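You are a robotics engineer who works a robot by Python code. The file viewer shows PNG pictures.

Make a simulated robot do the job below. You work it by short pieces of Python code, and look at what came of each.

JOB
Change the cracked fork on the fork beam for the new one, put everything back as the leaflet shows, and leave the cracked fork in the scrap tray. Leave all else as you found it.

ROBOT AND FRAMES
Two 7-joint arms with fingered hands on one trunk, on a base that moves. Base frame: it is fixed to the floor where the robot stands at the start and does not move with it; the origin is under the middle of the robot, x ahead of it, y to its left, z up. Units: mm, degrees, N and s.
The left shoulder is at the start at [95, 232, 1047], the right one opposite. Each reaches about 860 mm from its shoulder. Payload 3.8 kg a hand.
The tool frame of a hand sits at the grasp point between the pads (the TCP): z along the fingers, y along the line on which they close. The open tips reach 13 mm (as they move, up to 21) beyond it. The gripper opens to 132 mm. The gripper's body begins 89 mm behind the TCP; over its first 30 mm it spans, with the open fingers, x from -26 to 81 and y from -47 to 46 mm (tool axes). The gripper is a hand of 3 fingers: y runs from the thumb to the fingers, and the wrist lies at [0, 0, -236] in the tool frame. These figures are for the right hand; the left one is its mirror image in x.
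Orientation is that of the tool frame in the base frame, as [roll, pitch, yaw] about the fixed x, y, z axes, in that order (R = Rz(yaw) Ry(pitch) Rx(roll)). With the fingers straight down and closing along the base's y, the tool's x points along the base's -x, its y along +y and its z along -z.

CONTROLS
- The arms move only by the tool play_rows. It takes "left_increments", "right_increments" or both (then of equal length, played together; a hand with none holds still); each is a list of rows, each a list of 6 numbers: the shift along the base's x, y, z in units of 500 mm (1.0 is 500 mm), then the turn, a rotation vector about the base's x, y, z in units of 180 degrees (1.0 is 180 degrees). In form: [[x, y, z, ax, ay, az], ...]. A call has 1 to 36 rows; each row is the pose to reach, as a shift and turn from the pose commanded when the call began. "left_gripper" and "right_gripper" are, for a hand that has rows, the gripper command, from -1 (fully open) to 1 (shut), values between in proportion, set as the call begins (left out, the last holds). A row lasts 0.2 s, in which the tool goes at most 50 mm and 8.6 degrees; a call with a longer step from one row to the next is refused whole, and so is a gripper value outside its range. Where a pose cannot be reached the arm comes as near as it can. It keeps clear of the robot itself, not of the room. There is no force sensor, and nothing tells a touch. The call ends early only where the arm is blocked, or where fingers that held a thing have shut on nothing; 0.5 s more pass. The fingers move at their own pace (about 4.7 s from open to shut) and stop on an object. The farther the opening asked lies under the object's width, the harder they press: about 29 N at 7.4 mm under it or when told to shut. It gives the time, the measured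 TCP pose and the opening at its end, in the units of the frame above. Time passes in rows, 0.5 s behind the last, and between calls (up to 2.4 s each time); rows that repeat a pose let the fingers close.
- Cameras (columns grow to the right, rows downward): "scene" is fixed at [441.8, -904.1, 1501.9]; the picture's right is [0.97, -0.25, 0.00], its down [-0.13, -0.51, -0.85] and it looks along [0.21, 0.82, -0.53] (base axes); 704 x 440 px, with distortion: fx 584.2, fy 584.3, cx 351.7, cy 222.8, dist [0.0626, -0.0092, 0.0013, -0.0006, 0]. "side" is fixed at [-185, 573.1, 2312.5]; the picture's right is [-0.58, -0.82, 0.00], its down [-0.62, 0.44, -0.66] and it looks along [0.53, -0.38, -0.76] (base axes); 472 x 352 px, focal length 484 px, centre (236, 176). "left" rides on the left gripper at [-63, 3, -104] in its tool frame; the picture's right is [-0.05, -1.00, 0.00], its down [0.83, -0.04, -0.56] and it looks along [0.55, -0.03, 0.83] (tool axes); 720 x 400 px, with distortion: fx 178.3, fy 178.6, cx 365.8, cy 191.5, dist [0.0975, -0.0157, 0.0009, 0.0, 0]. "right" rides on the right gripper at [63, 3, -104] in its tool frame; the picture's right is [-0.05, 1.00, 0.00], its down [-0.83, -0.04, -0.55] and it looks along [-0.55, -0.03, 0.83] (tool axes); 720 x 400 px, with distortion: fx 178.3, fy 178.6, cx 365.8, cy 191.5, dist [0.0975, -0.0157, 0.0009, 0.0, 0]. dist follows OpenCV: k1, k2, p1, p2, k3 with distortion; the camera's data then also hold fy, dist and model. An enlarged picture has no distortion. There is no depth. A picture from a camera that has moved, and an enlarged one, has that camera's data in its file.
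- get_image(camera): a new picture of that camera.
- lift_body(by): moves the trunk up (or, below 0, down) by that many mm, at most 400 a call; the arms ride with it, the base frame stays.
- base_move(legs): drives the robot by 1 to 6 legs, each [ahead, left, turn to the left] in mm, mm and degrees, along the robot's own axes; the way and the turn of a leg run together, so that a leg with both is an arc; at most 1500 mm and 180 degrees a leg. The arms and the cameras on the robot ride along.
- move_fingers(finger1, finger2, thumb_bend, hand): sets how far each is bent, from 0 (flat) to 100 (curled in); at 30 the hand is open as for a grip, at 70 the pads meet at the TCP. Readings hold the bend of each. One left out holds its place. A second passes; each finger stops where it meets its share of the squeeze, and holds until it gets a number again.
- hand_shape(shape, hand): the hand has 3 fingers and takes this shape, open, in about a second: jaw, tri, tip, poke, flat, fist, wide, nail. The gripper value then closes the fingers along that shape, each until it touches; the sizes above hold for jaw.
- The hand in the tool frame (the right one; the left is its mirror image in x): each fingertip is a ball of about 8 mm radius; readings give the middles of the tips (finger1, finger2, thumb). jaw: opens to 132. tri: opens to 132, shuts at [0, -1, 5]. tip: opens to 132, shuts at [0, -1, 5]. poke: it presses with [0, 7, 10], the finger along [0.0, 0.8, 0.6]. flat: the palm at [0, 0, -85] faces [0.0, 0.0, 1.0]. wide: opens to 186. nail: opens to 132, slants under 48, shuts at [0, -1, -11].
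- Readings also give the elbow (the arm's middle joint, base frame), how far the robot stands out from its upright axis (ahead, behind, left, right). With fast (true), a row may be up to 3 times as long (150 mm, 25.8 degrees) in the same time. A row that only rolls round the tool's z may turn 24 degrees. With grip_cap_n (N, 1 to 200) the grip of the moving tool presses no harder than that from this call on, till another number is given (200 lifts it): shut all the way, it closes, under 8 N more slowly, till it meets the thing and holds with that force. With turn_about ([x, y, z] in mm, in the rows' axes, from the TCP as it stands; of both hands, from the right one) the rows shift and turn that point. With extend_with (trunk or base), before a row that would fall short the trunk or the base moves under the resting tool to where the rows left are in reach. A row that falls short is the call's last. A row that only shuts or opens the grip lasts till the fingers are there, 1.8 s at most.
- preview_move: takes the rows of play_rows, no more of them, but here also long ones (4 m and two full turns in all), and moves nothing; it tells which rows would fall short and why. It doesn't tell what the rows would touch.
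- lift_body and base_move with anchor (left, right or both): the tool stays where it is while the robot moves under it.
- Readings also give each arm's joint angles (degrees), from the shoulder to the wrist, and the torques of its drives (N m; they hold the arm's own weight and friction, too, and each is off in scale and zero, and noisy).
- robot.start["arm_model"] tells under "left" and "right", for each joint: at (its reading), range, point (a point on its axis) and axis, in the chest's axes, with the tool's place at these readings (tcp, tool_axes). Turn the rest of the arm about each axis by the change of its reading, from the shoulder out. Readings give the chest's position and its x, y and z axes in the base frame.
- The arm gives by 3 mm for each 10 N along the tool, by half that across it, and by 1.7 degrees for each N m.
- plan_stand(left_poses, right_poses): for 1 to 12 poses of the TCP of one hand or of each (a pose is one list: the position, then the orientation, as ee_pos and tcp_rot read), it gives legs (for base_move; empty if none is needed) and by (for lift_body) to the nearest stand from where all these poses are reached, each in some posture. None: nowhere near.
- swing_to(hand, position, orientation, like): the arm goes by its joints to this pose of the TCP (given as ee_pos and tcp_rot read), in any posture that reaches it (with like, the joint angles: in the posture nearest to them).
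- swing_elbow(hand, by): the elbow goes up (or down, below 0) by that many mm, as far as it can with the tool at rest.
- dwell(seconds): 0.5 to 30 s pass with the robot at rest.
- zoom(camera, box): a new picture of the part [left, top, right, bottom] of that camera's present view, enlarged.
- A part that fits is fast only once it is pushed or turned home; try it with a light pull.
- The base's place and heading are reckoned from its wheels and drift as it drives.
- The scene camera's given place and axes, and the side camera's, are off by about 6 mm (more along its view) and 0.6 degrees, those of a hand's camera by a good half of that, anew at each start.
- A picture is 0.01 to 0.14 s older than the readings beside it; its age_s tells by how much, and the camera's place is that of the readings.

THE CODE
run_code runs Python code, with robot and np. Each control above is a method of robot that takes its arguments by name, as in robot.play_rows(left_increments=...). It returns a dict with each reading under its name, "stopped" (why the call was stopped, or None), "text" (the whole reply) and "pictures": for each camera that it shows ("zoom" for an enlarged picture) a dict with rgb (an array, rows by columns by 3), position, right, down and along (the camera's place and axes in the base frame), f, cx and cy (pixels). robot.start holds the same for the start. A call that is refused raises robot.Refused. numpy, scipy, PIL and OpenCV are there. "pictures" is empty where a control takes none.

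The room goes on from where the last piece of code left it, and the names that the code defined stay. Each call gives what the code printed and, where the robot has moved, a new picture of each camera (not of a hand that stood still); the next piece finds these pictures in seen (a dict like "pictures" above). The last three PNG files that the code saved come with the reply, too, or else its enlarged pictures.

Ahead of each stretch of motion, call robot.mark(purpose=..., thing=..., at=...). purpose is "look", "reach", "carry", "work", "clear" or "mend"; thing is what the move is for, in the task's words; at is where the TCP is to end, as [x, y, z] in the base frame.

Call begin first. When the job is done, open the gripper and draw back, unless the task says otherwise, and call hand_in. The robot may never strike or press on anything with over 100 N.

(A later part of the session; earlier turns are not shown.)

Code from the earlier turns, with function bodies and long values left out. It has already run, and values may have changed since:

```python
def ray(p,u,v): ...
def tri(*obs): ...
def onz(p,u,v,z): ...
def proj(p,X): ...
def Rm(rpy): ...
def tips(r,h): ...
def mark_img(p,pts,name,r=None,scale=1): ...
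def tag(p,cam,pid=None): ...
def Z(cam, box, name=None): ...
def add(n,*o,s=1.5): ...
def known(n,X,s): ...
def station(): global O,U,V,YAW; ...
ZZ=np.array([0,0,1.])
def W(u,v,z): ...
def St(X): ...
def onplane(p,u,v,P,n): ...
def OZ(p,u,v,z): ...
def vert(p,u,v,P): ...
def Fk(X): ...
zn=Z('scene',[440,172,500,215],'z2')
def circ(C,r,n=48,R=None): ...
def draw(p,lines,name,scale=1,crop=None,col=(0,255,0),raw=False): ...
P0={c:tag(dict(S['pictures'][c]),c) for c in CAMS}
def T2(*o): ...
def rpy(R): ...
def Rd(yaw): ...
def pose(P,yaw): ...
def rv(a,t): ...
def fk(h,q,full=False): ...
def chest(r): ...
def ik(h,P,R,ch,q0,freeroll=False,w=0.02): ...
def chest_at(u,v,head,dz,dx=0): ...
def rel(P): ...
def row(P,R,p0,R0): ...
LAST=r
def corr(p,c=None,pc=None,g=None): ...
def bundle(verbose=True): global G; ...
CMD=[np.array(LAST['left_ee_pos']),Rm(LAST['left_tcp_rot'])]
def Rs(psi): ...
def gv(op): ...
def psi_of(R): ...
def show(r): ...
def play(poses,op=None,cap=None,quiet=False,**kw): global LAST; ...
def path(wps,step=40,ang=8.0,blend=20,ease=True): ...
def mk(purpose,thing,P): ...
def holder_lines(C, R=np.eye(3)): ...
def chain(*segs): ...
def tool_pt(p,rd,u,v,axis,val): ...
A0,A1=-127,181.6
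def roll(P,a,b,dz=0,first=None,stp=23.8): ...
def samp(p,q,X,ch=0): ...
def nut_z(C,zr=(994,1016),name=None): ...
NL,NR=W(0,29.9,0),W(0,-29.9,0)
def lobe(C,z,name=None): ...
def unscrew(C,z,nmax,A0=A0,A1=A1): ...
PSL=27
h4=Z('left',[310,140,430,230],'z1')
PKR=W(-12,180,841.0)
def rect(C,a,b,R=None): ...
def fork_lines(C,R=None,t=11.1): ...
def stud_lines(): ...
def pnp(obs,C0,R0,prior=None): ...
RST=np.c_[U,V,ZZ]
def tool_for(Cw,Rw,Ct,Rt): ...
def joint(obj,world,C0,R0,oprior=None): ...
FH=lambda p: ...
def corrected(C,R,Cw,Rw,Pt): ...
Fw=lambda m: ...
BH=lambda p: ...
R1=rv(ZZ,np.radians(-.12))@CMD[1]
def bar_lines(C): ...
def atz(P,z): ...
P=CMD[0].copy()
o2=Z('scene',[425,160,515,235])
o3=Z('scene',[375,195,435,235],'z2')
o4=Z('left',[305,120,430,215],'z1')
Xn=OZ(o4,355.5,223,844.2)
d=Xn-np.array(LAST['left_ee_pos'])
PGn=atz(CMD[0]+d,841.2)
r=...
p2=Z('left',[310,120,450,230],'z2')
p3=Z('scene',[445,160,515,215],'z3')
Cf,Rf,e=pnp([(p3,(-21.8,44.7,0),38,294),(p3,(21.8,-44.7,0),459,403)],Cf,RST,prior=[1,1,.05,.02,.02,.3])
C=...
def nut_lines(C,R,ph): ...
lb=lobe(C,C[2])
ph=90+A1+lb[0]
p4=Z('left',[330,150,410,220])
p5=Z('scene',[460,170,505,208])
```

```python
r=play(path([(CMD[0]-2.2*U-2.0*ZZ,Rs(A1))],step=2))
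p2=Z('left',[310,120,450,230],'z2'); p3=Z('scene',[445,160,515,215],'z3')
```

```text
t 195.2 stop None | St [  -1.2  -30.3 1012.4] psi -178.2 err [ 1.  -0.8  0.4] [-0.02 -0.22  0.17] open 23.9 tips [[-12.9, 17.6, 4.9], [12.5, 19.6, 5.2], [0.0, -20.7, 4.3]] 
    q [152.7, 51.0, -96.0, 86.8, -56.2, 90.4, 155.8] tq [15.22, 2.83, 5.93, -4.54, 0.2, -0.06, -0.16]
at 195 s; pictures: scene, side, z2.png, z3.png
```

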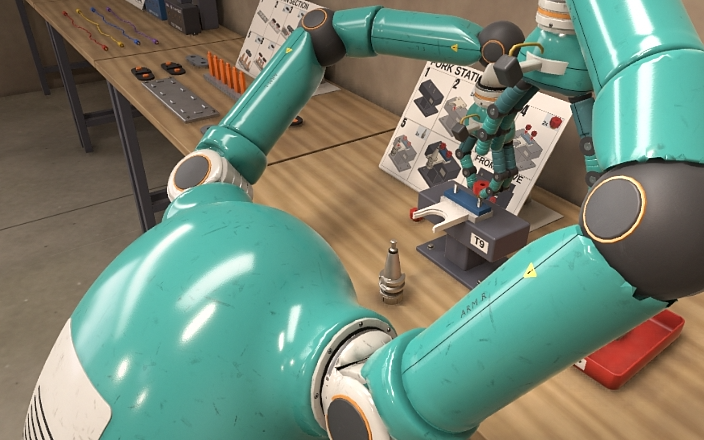

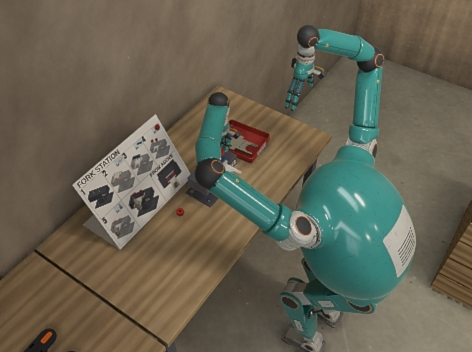

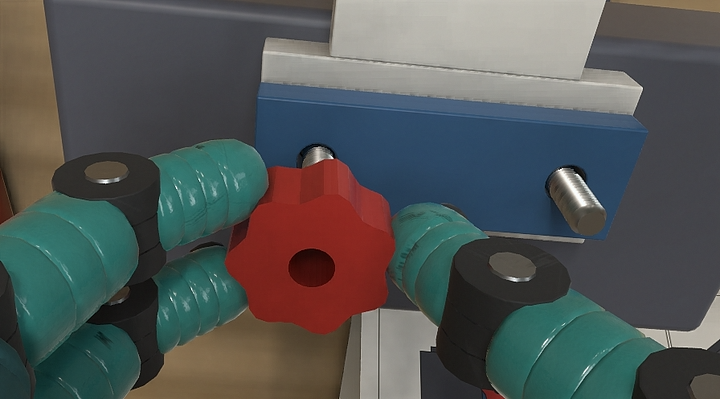

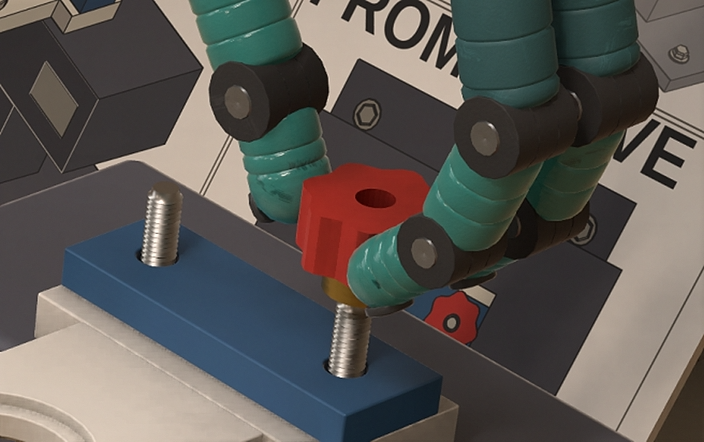

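```python
C,R,Pt,Rtt=joint([(p2,(0,0,0),312,267.5),(p3,(0,0,0),375,198)],[(p2,W(0,29.85,990.7),592,221),(p2,Fw((-21.8,-44.7,0)),262.5,51,2),(p2,Fw((-21.8,44.7,0)),643,88,2)],W(0,-29.85,1014),RST,oprior=[9,9,9,1,1,1])
d=W(0,-29.85,0)-C; d[2]=0; assert np.linalg.norm(d)<1.8
P1=CMD[0]+0.9*d; zc=CMD[0][2]-C[2]
r=play(path([(atz(P1,zc+1013.6),Rs(A1)),(atz(P1,zc+1008.5),Rs(A1))],step=1.8,blend=.5))
p2=Z('left',[310,120,450,230],'z2'); print(nut_z(NR,name='z3'))
```

```text
part [ 7.0000e-01 -3.1200e+01  1.0156e+03] rot(u,v,z) [ 0. -0.  0.] | tcp true [  -1.6  -29.5 1011.7] cmd [  -2.2  -29.5 1012. ] maxres 1.1
t 196.5 stop None | St [  -3.1  -28.6 1004.9] psi -178.2 err [-0.3 -0.3  0. ] [-0.02 -0.22  0.17] open 24.5 tips [[-12.9, 17.6, 4.9], [12.5, 19.6, 5.2], [-0.3, -20.9, 3.4]] 
    q [152.2, 51.4, -96.2, 88.0, -56.6, 89.6, 156.3] tq [14.86, 3.01, 5.91, -4.31, 0.12, -0.15, -0.14]
(1008.3, -0.36, 82)
at 197 s; pictures: scene, left, side, z2.png, z3.png
```

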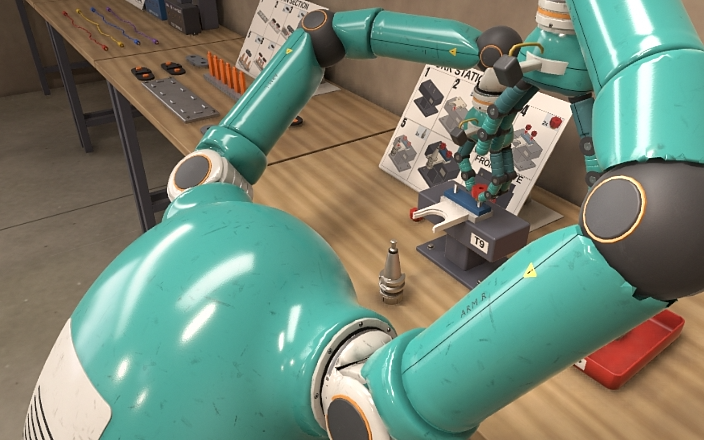

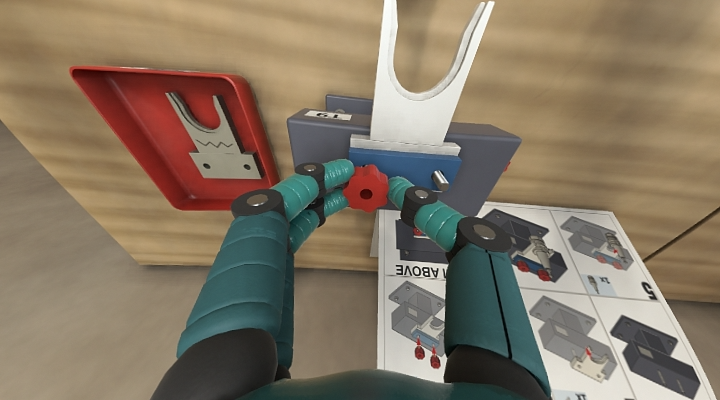

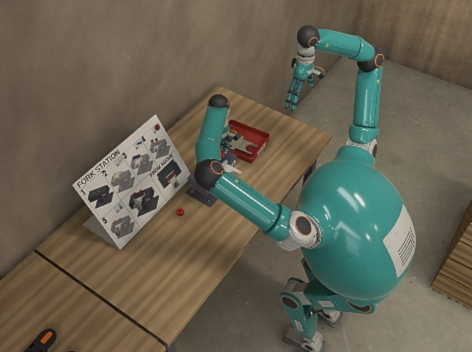

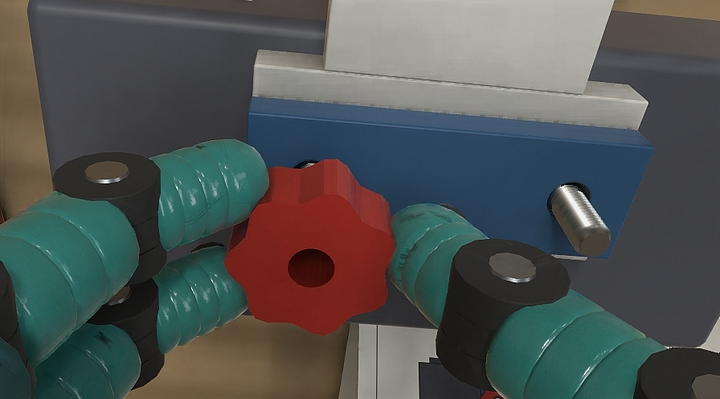

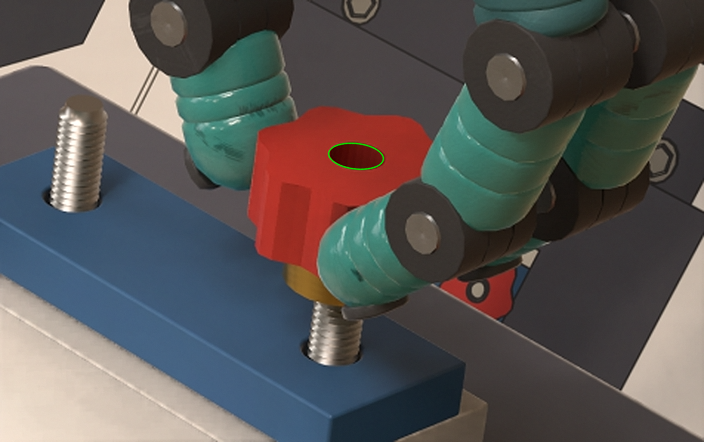

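```python
P1=CMD[0]+0.2*U
r=play(path([(P1-8.7*ZZ,Rs(A1))],step=3))
print(nut_z(NR,name='z3')); p1=Z('left',[310,140,430,230],'z1')
```

```text
t 197.4 stop None | St [ -2.7 -28.8 996.9] psi -178.2 err [-0.1 -0.5  0.7] [-0.11 -0.26  0.17] open 24.5 tips [[-12.9, 17.6, 4.9], [12.5, 19.6, 5.2], [-0.3, -20.9, 3.4]] 
    q [152.1, 51.5, -97.5, 89.1, -56.7, 87.9, 156.4] tq [13.65, 1.45, 5.8, -3.58, 0.37, -0.11, -0.12]
(1000.82, -0.02, 86)
at 197 s; pictures: scene, left, side, z3.png, z1.png
```

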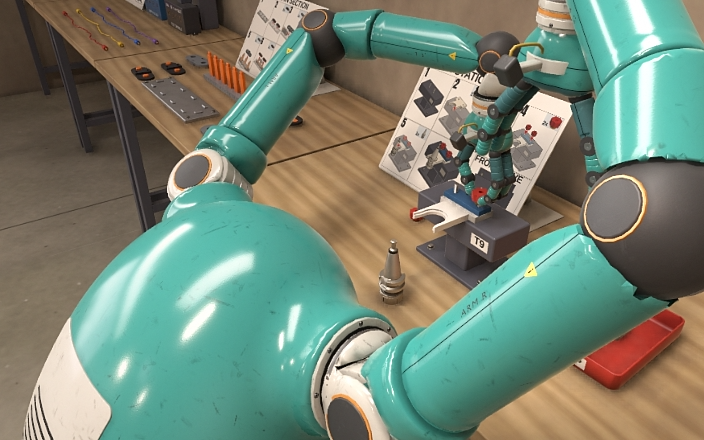

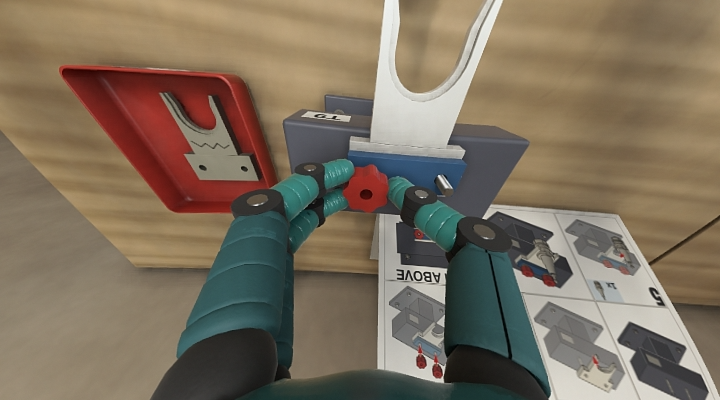

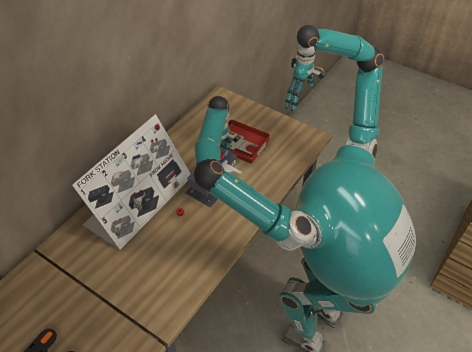

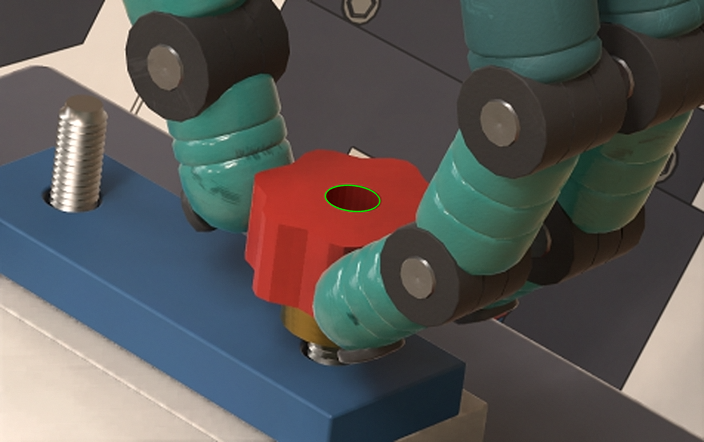

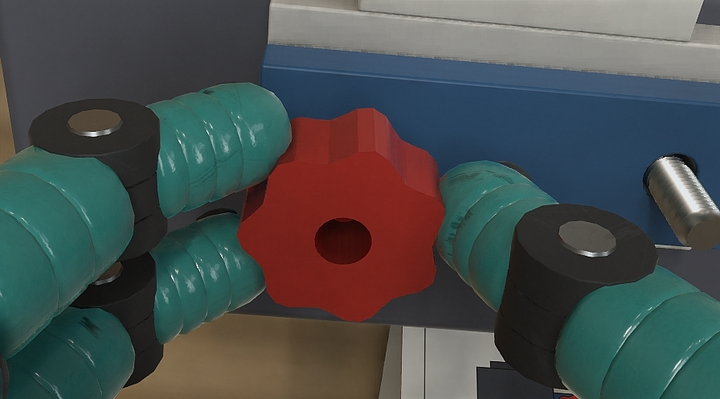

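```python
ecc=tool_pt(p1,LAST,343,241,2,-3.9); ecc[2]=0; print(ecc)
def roll_ecc(a,b,dz,ecc,stp=23.8):
    ax=CMD[0]+Rs(a)@ecc
    return [(P-R@ecc,R) for P,R in roll(ax,a,b,dz=dz,stp=stp)]
mk('work','right red nut',W(0,-29.9,993.5))
try: r=play(roll_ecc(A1,A0,-1.3,ecc))
except robot.Refused as e:
    print('refused',e); r=play(roll_ecc(A1,A0,-1.3,ecc),fast=True)
m=nut_z(NR,name='z3'); print(m,lobe(NR,m[0],'z1'))
```

```text
[2.7 1.5 0. ]
t 200.6 stop None | St [ -2.8 -31.1 995.5] psi -127.0 err [-0.1 -0.2  0.6] [ 0.26 -0.18 -0.03] open 24.4 tips [[-12.9, 17.6, 4.9], [12.2, 18.6, 5.5], [0.5, -19.4, 3.0]] 
    q [133.2, 48.8, -68.3, 88.5, -72.5, 104.6, -144.5] tq [14.67, 1.55, 6.19, -2.48, 0.78, -0.4, -0.24]
(999.75, 0.01, 76) (-0.6, 1.14)
at 201 s; pictures: scene, left, side, z3.png, z1.png
```

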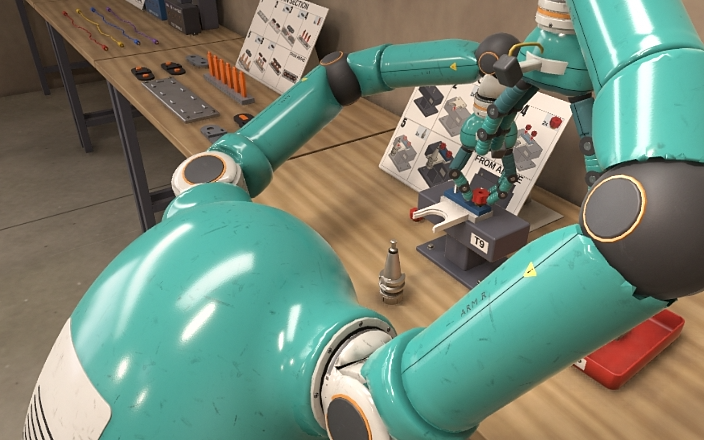

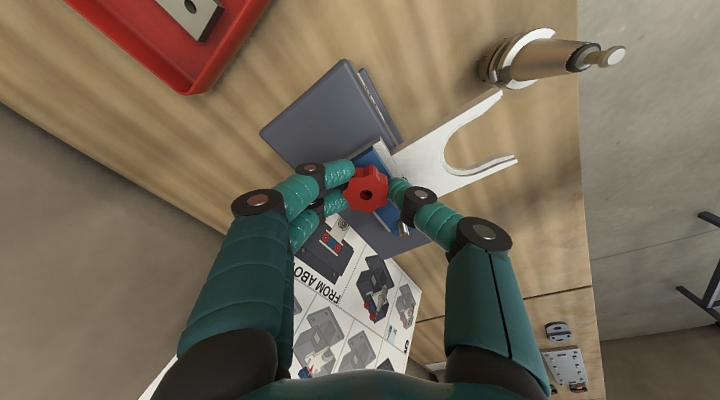

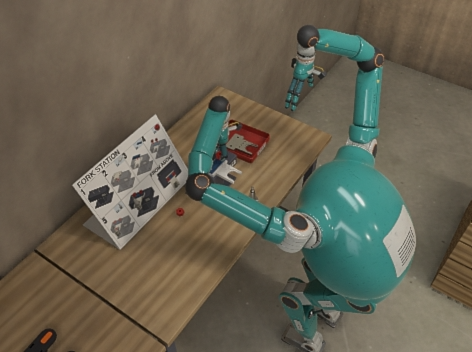

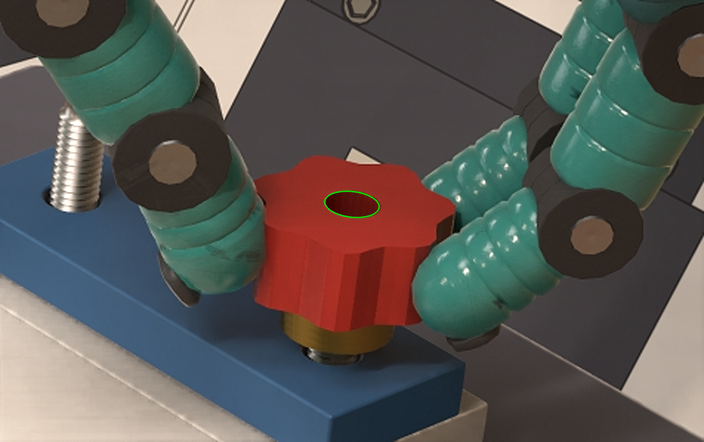

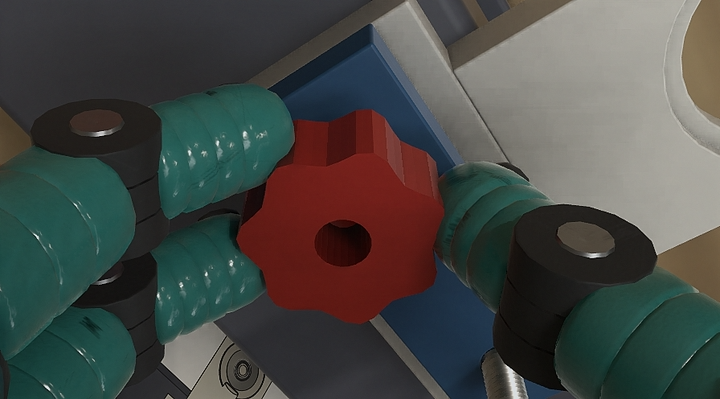

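```python
def wind_back(C,z,a=A0,b=A1):
    P=CMD[0].copy(); T=atz(C,z-2.3); ps=roll(T,a,b)
    ps=[(T+(P-T)*max(0,1-(k+1)/4),R) for k,(_,R) in enumerate(ps)]
    return play([(P,CMD[1])]+ps,op=35,quiet=True)
def screw(C,Cc,z,n):
    for k in range(n):
        r=wind_back(Cc,z)
        if r['stopped']: return z,'stopped'
        lb=lobe(C,z); P=CMD[0].copy()
        r=play([(P,CMD[1])]+roll(P,A1,A0,dz=-1.2),op=0,quiet=True)
        m=nut_z(C,name='z3'); lb2=lobe(C,m[0],'z2')
        print(k,r['time'],m,'rise',round(m[0]-z,2),lb,lb2,r['left_opening'],(St(r['left_ee_pos'])-St(CMD[0])).round(1),r['left_joint torques'])
        d=m[0]-z; z=m[0]
        if r['stopped'] or abs(d+1.07)>.2: return z,'changed'
    return z,'more'
zR,st=screw(NR,W(0.3,-29.7,0),999.75,3); print(zR,st)
```

```text
0 208.5 (998.7, 0.03, 80) rise -1.05 (-1.2, 1.01) (0.1, 1.18) 24.0 [-0.2 -1.3 -1.7] [16.32, 2.57, 6.96, -2.78, 0.41, -0.37, -0.19]
1 216.9 (997.62, 0.02, 80) rise -1.08 (2.7, 1.18) (-1.2, 1.12) 23.7 [-0.7 -1.   0.3] [17.44, 3.56, 6.98, -3.13, 0.21, 0.08, -0.22]
2 225.1 (996.55, 0.03, 78) rise -1.07 (-1.2, 1.13) (-0.8, 0.91) 22.9 [-0.1  0.5 -0.4] [16.97, 2.94, 7.97, -4.13, -0.22, -0.62, -0.17]
996.55 more
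at 225 s; pictures: scene, side, z3.png, z2.png
```

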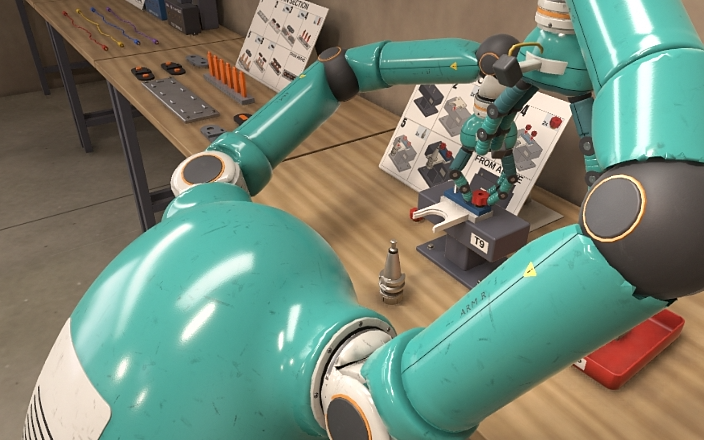

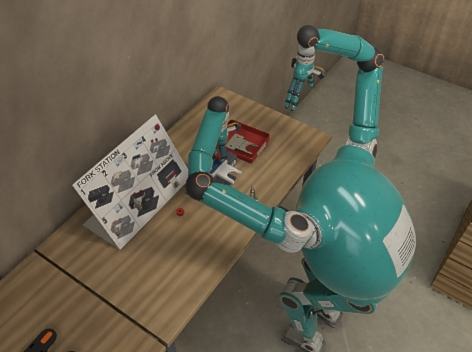

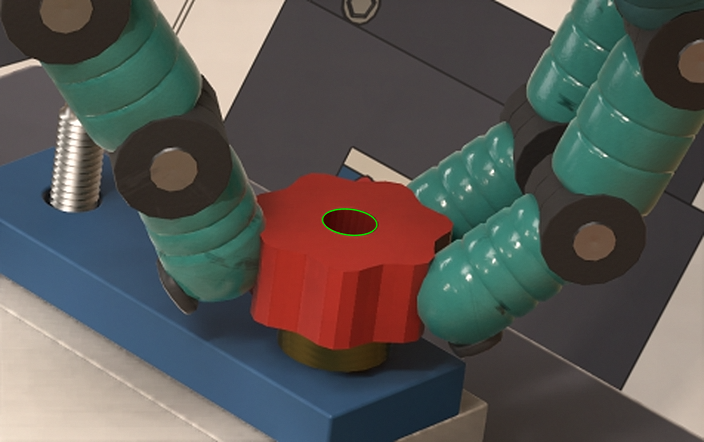

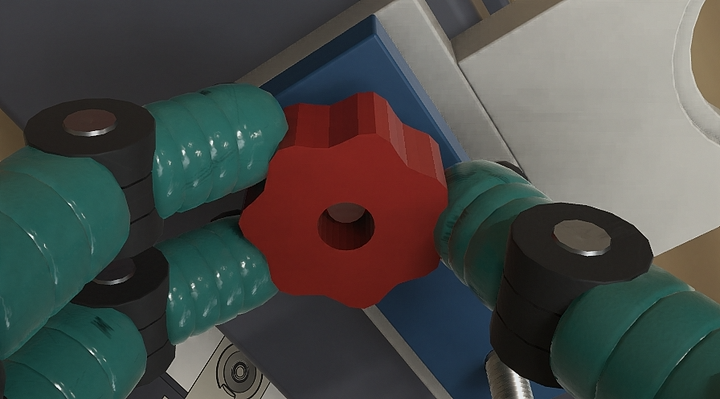

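```python
r=wind_back(W(0.3,-29.7,0),zR); print(lobe(NR,zR)); P=CMD[0].copy()
r=play([(P,CMD[1])]+roll(P,A1,A1-190,dz=-0.7)+roll(P-0.7*ZZ,A1-190,A1-222,stp=8.1),op=0)
print(nut_z(NR,name='z3'),lobe(NR,995.8,'z2'))
```

```text
(0.1, 1.2)
t 233.2 stop None | St [  0.  -30.1 992.4] psi -40.3 err [-0.3 -0.4 -1.2] [0.42 0.27 0.06] open 23.6 tips [[-12.4, 17.5, 4.6], [11.3, 16.5, 5.3], [0.0, -21.2, 2.7]] 
    q [136.2, 49.7, -73.5, 88.1, -69.9, 101.8, -59.4] tq [17.32, 3.09, 6.95, -4.22, -0.33, -0.4, -0.25]
(1000.76, -2.39, 18) (1.6, 1.18)
at 233 s; pictures: scene, left, side, z3.png, z2.png
```

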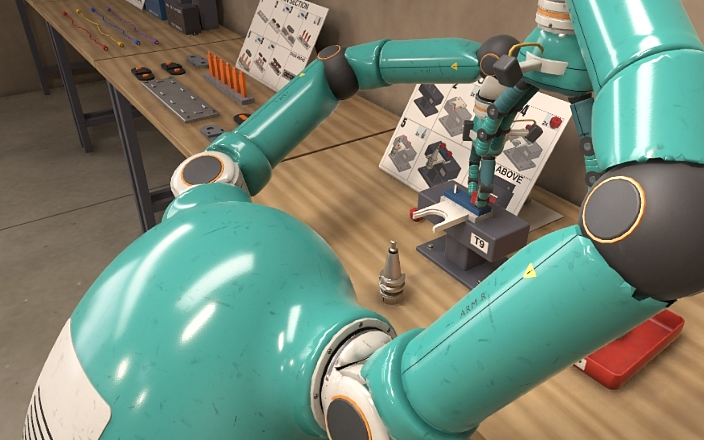

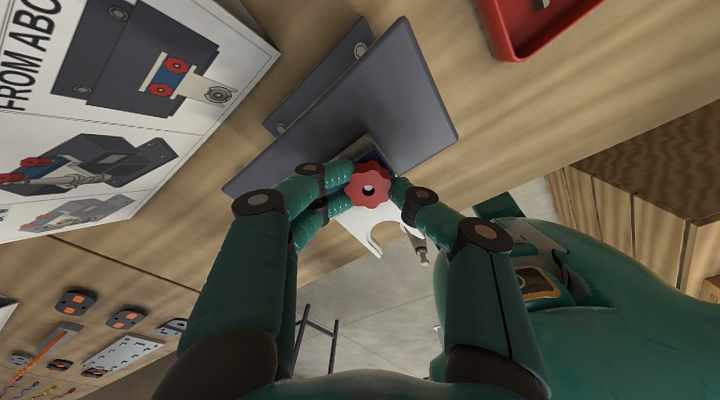

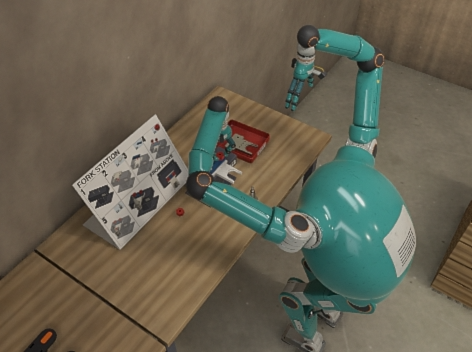

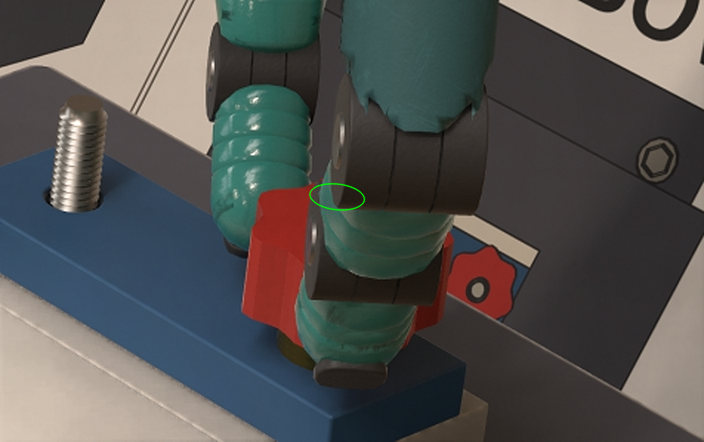

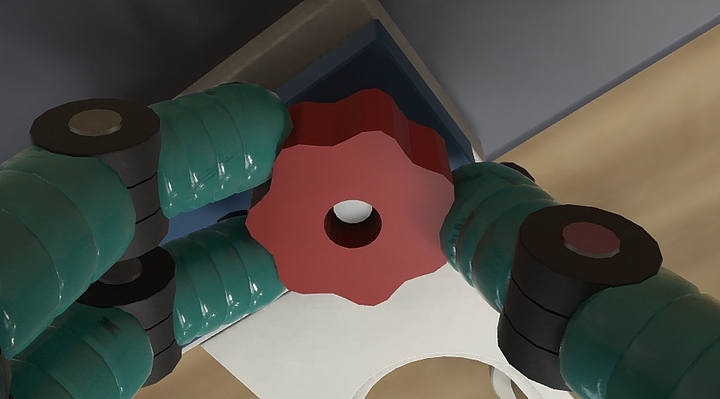

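```python
a=A1-222; P=CMD[0].copy()
r=play(roll(P,a,a-18,stp=6.1)); a-=18
print(lobe(NR,995.8,'z2'))
```

```text
t 234.2 stop None | St [ 3.000e-01 -3.010e+01  9.924e+02] psi -58.5 err [ 0.  -0.4 -1.2] [ 0.56  0.07 -0.14] open 23.6 tips [[-12.4, 17.5, 4.6], [11.3, 16.5, 5.3], [0.0, -21.2, 2.7]] 
    q [134.8, 49.3, -71.3, 88.2, -71.3, 103.1, -76.8] tq [16.73, 3.47, 7.75, -4.2, -0.43, -0.46, -0.26]
(3.2, 1.19)
at 234 s; pictures: scene, left, side, z2.png
```

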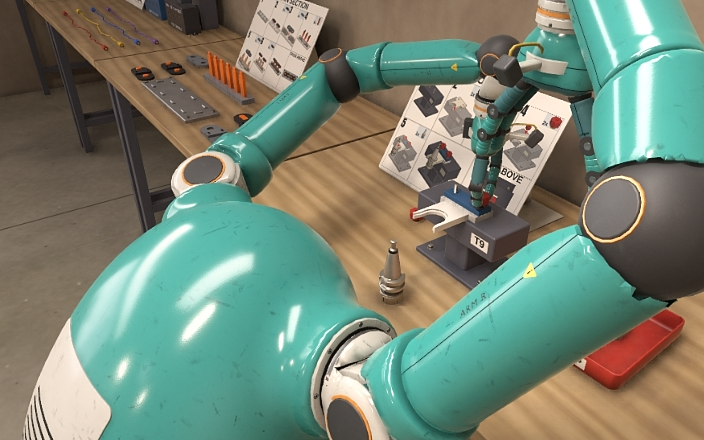

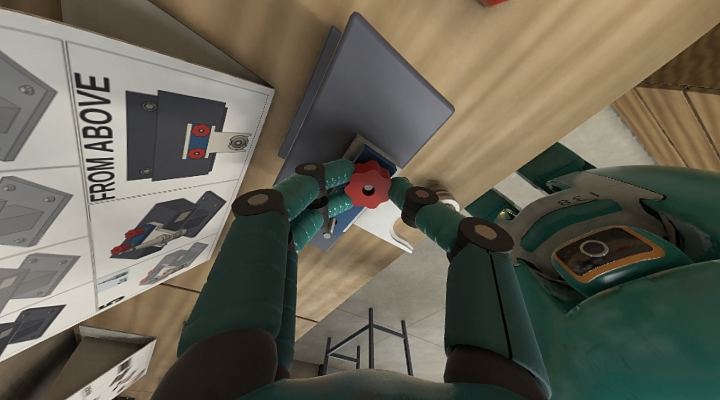

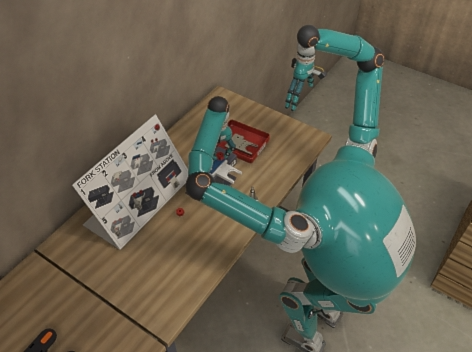

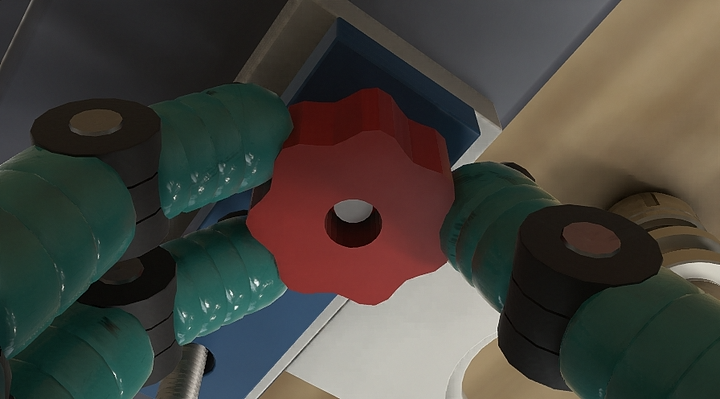

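```python
def tighten(C,a,l0,step=18,amin=-135):
    P=CMD[0].copy()
    while a-step>=amin:
        r=play(roll(P,a,a-step,stp=6.1),quiet=True); a-=step
        l=lobe(C,995.8,'z2'); tq=r['left_joint torques'][6]; print(round(a,1),l,tq,r['left_opening'],round(psi_of(Rm(r['left_tcp_rot'])),1))
        if r['stopped'] or tq<-0.5 or abs(l[0]-l0)>7: break
        l0=l[0]
    return a
a=tighten(NR,a,3.2); print(nut_z(NR,name='z3'))
```

```text
-76.4 (3.1, 1.18) -0.32 23.6 -76.2
-94.4 (3.7, 1.07) -0.38 23.6 -94.1
-112.4 (4.6, 1.13) -0.51 23.6 -112.0
(995.56, 0.03, 68)
at 237 s; pictures: scene, left, side, z2.png, z3.png
```

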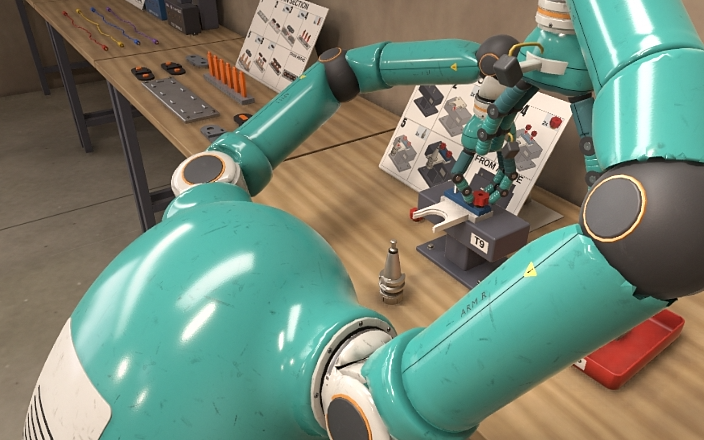

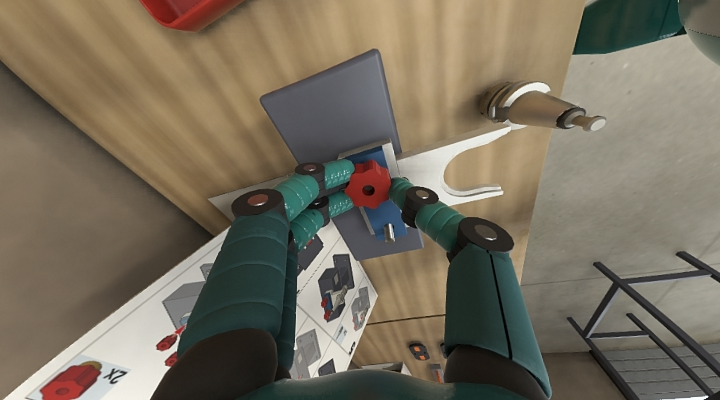

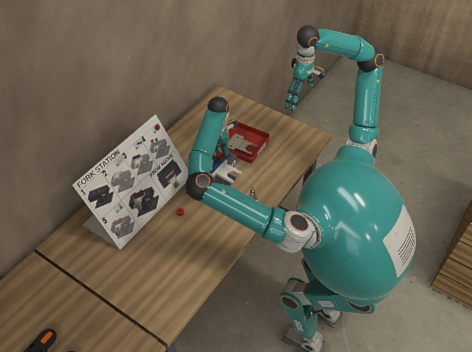

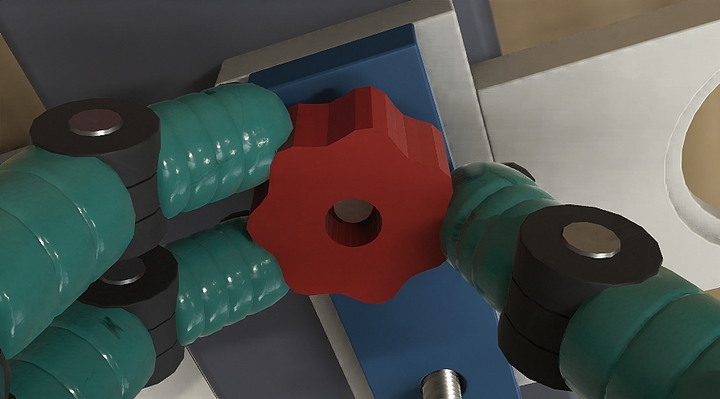

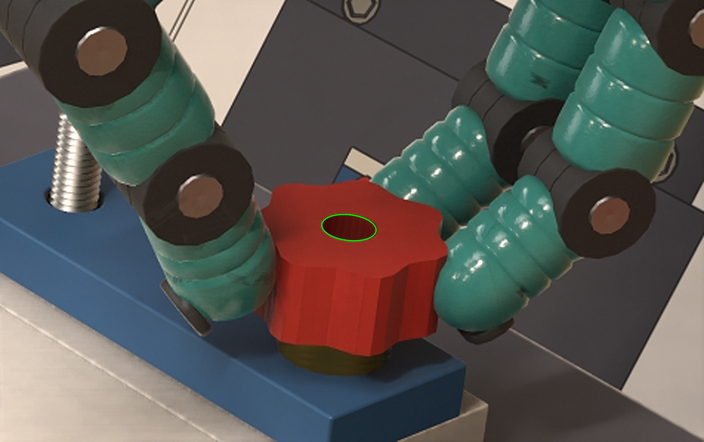

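```python
P=CMD[0].copy()
mk('clear','right red nut',P+30*ZZ)
r=play([(P,CMD[1])],op=38,quiet=True)
XL=OZ(h4,351,229,844.2); print(St(XL))
mk('reach','left red nut',atz(XL,841.5))
ps=path([(P+22*ZZ,Rs(a+6)),(W(5,-15,1036),Rs(a+20)),(atz(XL,1025)-6*V,Rs(-30)),(atz(XL,900),Rs(PSL-8)),(atz(XL,862),Rs(PSL))],step=30,ang=8.4,blend=20)
r=play(ps)
o4=Z('left',[305,120,430,215],'z1'); print(nut_z(NR,name='z3'))
```

```text
[ 42.8 177.9 844.2]
t 242.1 stop None | St [ 41.3 177.7 862. ] psi 27.0 err [-1.5 -0.2  0. ] [-0.08  0.21 -0.03] open 39.0 tips [[-12.4, 27.6, 4.4], [11.9, 26.8, 5.5], [0.3, -27.5, 5.0]] 
    q [128.2, 76.1, -93.7, 96.7, -74.5, 82.8, -17.3] tq [13.59, 2.01, 6.75, -2.99, 0.11, -0.1, -0.22]
(995.77, 0.03, 102)
at 242 s; pictures: scene, left, side, z1.png, z3.png
```

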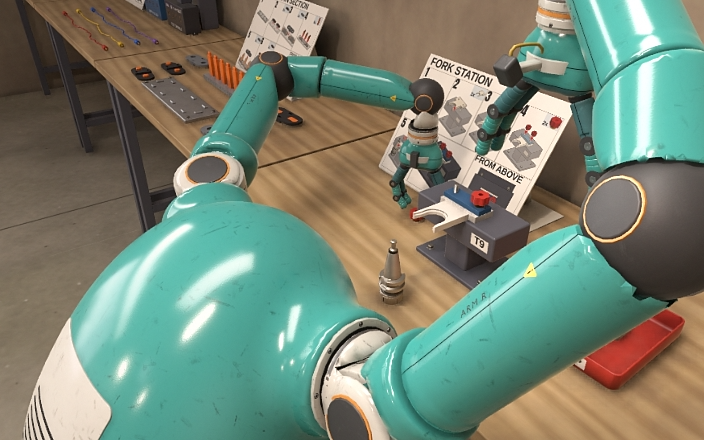

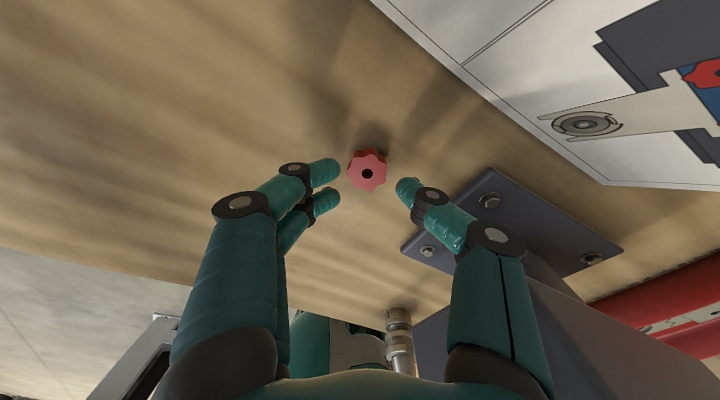

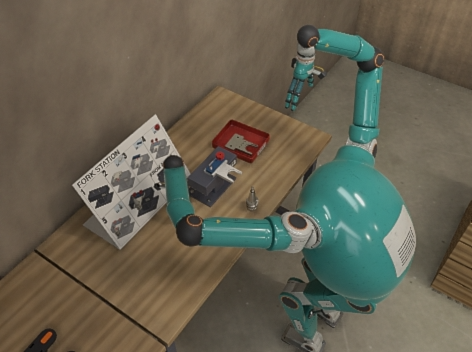

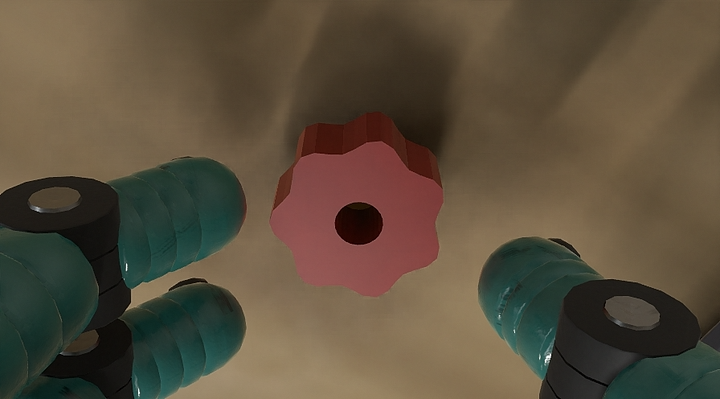

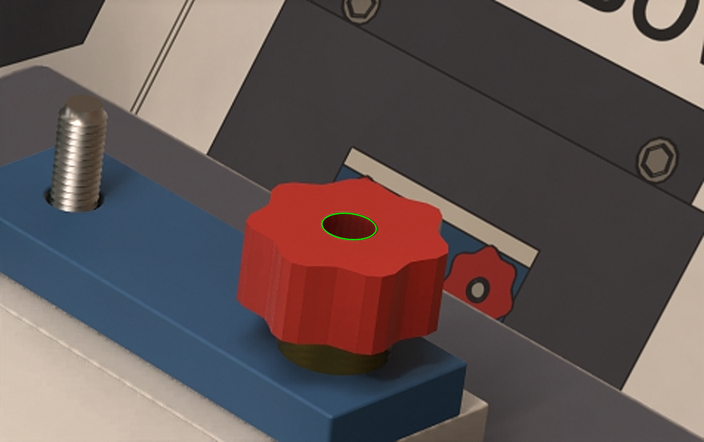

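```python
def phase_scene(C,z,p=None,name=None):
    if p is None:
        uv=proj(corr(P0['scene']),[C[0],C[1],z-8])[0]; p=Z('scene',[uv[0]-30,uv[1]-20,uv[0]+30,uv[1]+20])
    q=corr(p); a=np.linspace(0,2*np.pi,140,endpoint=False); best=[]
    for ph in np.arange(0,51.4,.5):
        rr=14.85+1.15*np.cos(7*(a-np.radians(ph)))
        f=lambda d:samp(p,q,atz(C,z)+np.c_[(rr+d)*np.cos(a),(rr+d)*np.sin(a),0*a]@RST.T)
        g=lambda d:samp(p,q,atz(C,z)+np.c_[(rr+d)*np.cos(a),(rr+d)*np.sin(a),0*a]@RST.T,1)
        best.append((((f(-.6)-g(-.6))-(f(.6)-g(.6))).mean(),ph))
    ph=max(best)[1]
    if name: draw(p,nut_lines(atz(C,z),RST,ph)[:1],name)
    return ph
print('as found',phase_scene(NR,995.8,zn),phase_scene(NL,995.8,zn),'now',phase_scene(NR,995.77,name='z1'),[nut_z(NR)[0] for _ in range(3)])
```

```text
as found 13.0 13.0 now 37.0 [995.77, 995.77, 995.77]
at 242 s; pictures: z1.png
```

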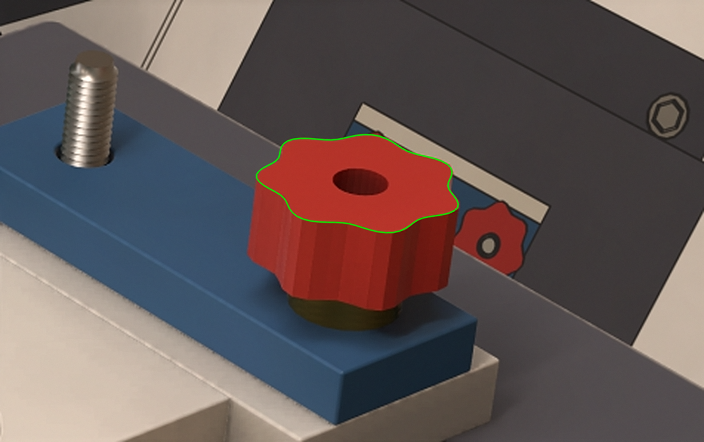

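```python
Xn=OZ(o4,358.5,223.5,844.2); d=Xn-np.array(LAST['left_ee_pos']); d[2]=0; print(St(Xn),d@RST,d@Rs(PSL))
d=d-Rs(PSL)@np.array([0.7,0.3,0])
PGn=atz(CMD[0]+d,841.8)
r=play(path([(PGn,Rs(PSL))],step=11))
r=play([(PGn,Rs(PSL))],op=20)
p1=Z('left',[310,140,430,230],'z1')
mk('carry','left red nut',W(0,29.9,998))
r=play(chain(([(PGn+8*ZZ,Rs(PSL))],dict(step=8,ease=False)),([(atz(PGn,1028),Rs(100)),(W(2,36,1036),Rs(A1-6)),(W(-0.7,30.2,1022),Rs(A1)),(W(-0.7,30.2,1013.5),Rs(A1))],dict(step=30,ang=8.4,blend=18))))
p2=Z('left',[270,120,420,230],'z2'); p3=Z('scene',[430,150,500,205],'z3')
```

```text
[ 42.3 178.1 844.2] [1.06357973 0.39841992 0.        ] [-1.12853534e+00 -1.27860347e-01 -1.56583765e-17]
t 243.1 stop None | St [ 43.7 178.  841.2] psi 26.9 err [-0.9 -0.4 -0.6] [-0.01  0.28 -0.13] open 39.0 tips [[-12.4, 27.6, 4.4], [11.9, 26.8, 5.5], [0.3, -27.5, 5.0]] 
    q [126.0, 75.4, -94.1, 96.5, -75.8, 80.7, -17.4] tq [13.5, 2.96, 6.71, -2.66, 0.07, -0.17, -0.12]
t 244.4 stop None | St [ 43.7 178.2 841.4] psi 26.9 err [-0.9 -0.2 -0.4] [-0.01  0.14 -0.13] open 25.4 tips [[-11.8, 18.4, 5.2], [12.5, 19.5, 5.5], [-0.5, -19.0, 3.2]] 
    q [126.0, 75.5, -94.1, 96.5, -75.8, 80.6, -17.4] tq [13.74, 2.37, 6.99, -2.92, 0.14, -0.09, -0.17]
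t 249.1 stop None | St [  -1.6   28.8 1012.3] psi -178.2 err [-0.9 -1.4 -1.2] [ 0.07 -0.19  0.17] open 23.8 tips [[-11.8, 18.4, 5.2], [12.5, 19.5, 5.5], [-0.6, -20.8, 4.0]] 
    q [156.5, 59.5, -103.2, 92.0, -54.6, 88.7, 150.0] tq [13.6, 1.29, 6.14, -4.63, 0.14, -0.15, -0.22]
at 249 s; pictures: scene, left, side, z1.png, z2.png, z3.png
```

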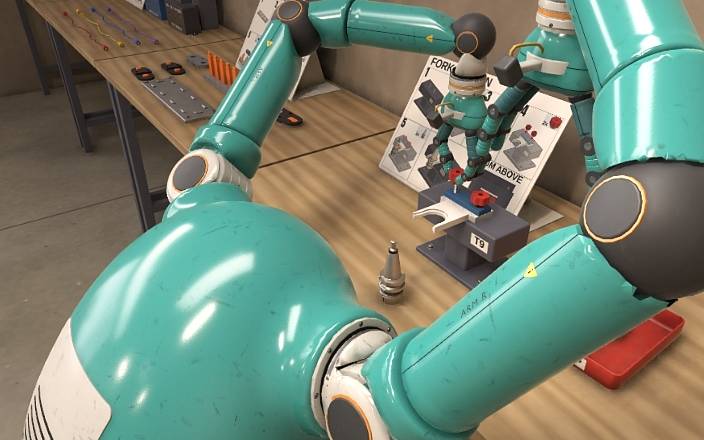

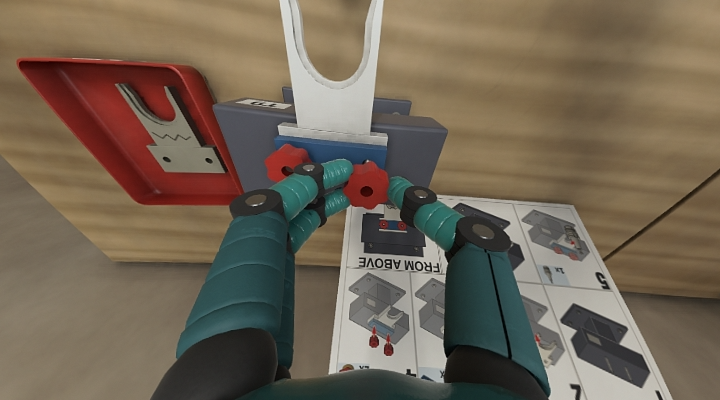

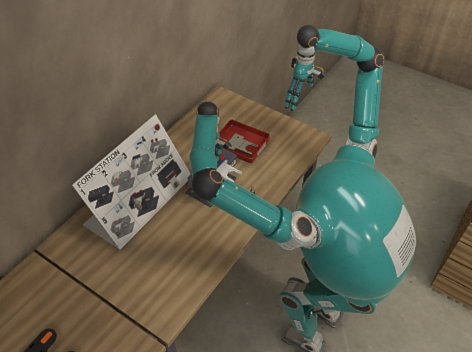

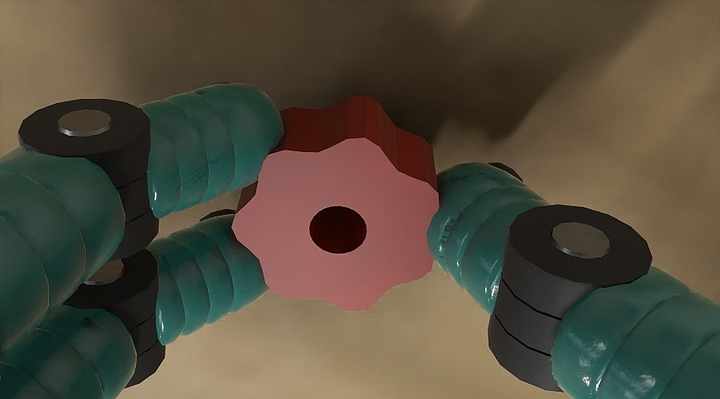

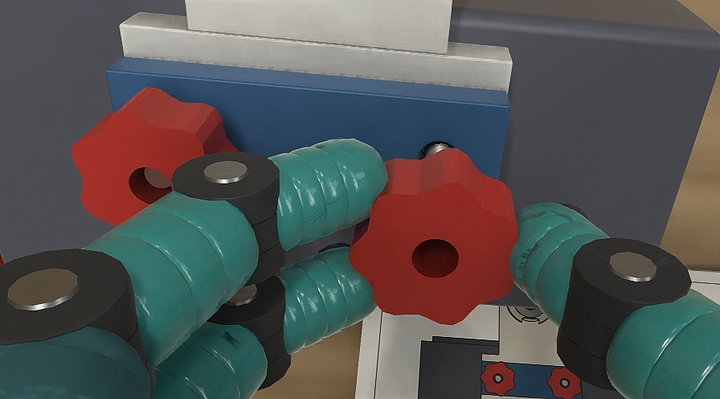

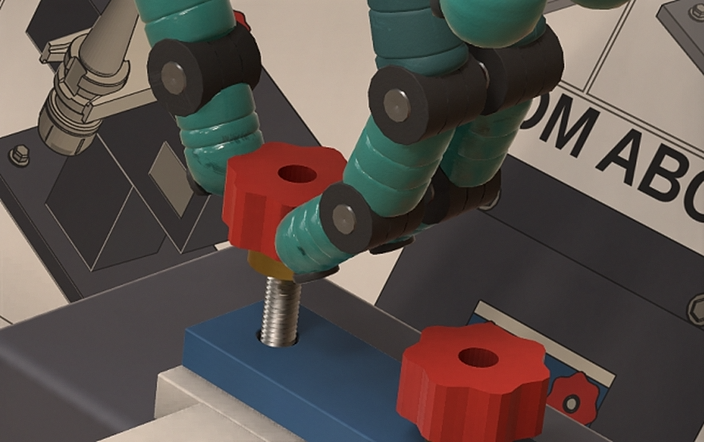

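```python
p6=Z('scene',[405,170,505,235],'z3')
C,R,Pt,Rtt=joint([(p2,(0,0,0),436,258.5),(p3,(0,0,0),297,173.5)],[(p2,W(0,-29.85,995.8),151,185,2),(p2,Fw((-21.8,-44.7,0)),119,26,2),(p2,Fw((-21.8,44.7,0)),512.5,62,2)],W(0,29.85,1016),RST,oprior=[9,9,9,1,1,1])
lb=lobe(C,C[2]); ph=90+A1+lb[0]
p5=Z('scene',[433,158,478,196]); draw(p5,nut_lines(C,RST,ph),'z2',2,(150,50,520,400))
draw(p6,fork_lines(Cf,Rf),'z3',2)
```

```text
part [-4.0000e-01  2.8900e+01  1.0152e+03] rot(u,v,z) [ 0. -0.  0.] | tcp true [-9.0000e-01  2.9500e+01  1.0123e+03] cmd [-7.0000e-01  3.0200e+01  1.0135e+03] maxres 1.2
at 249 s; pictures: z2.png, z3.png
```

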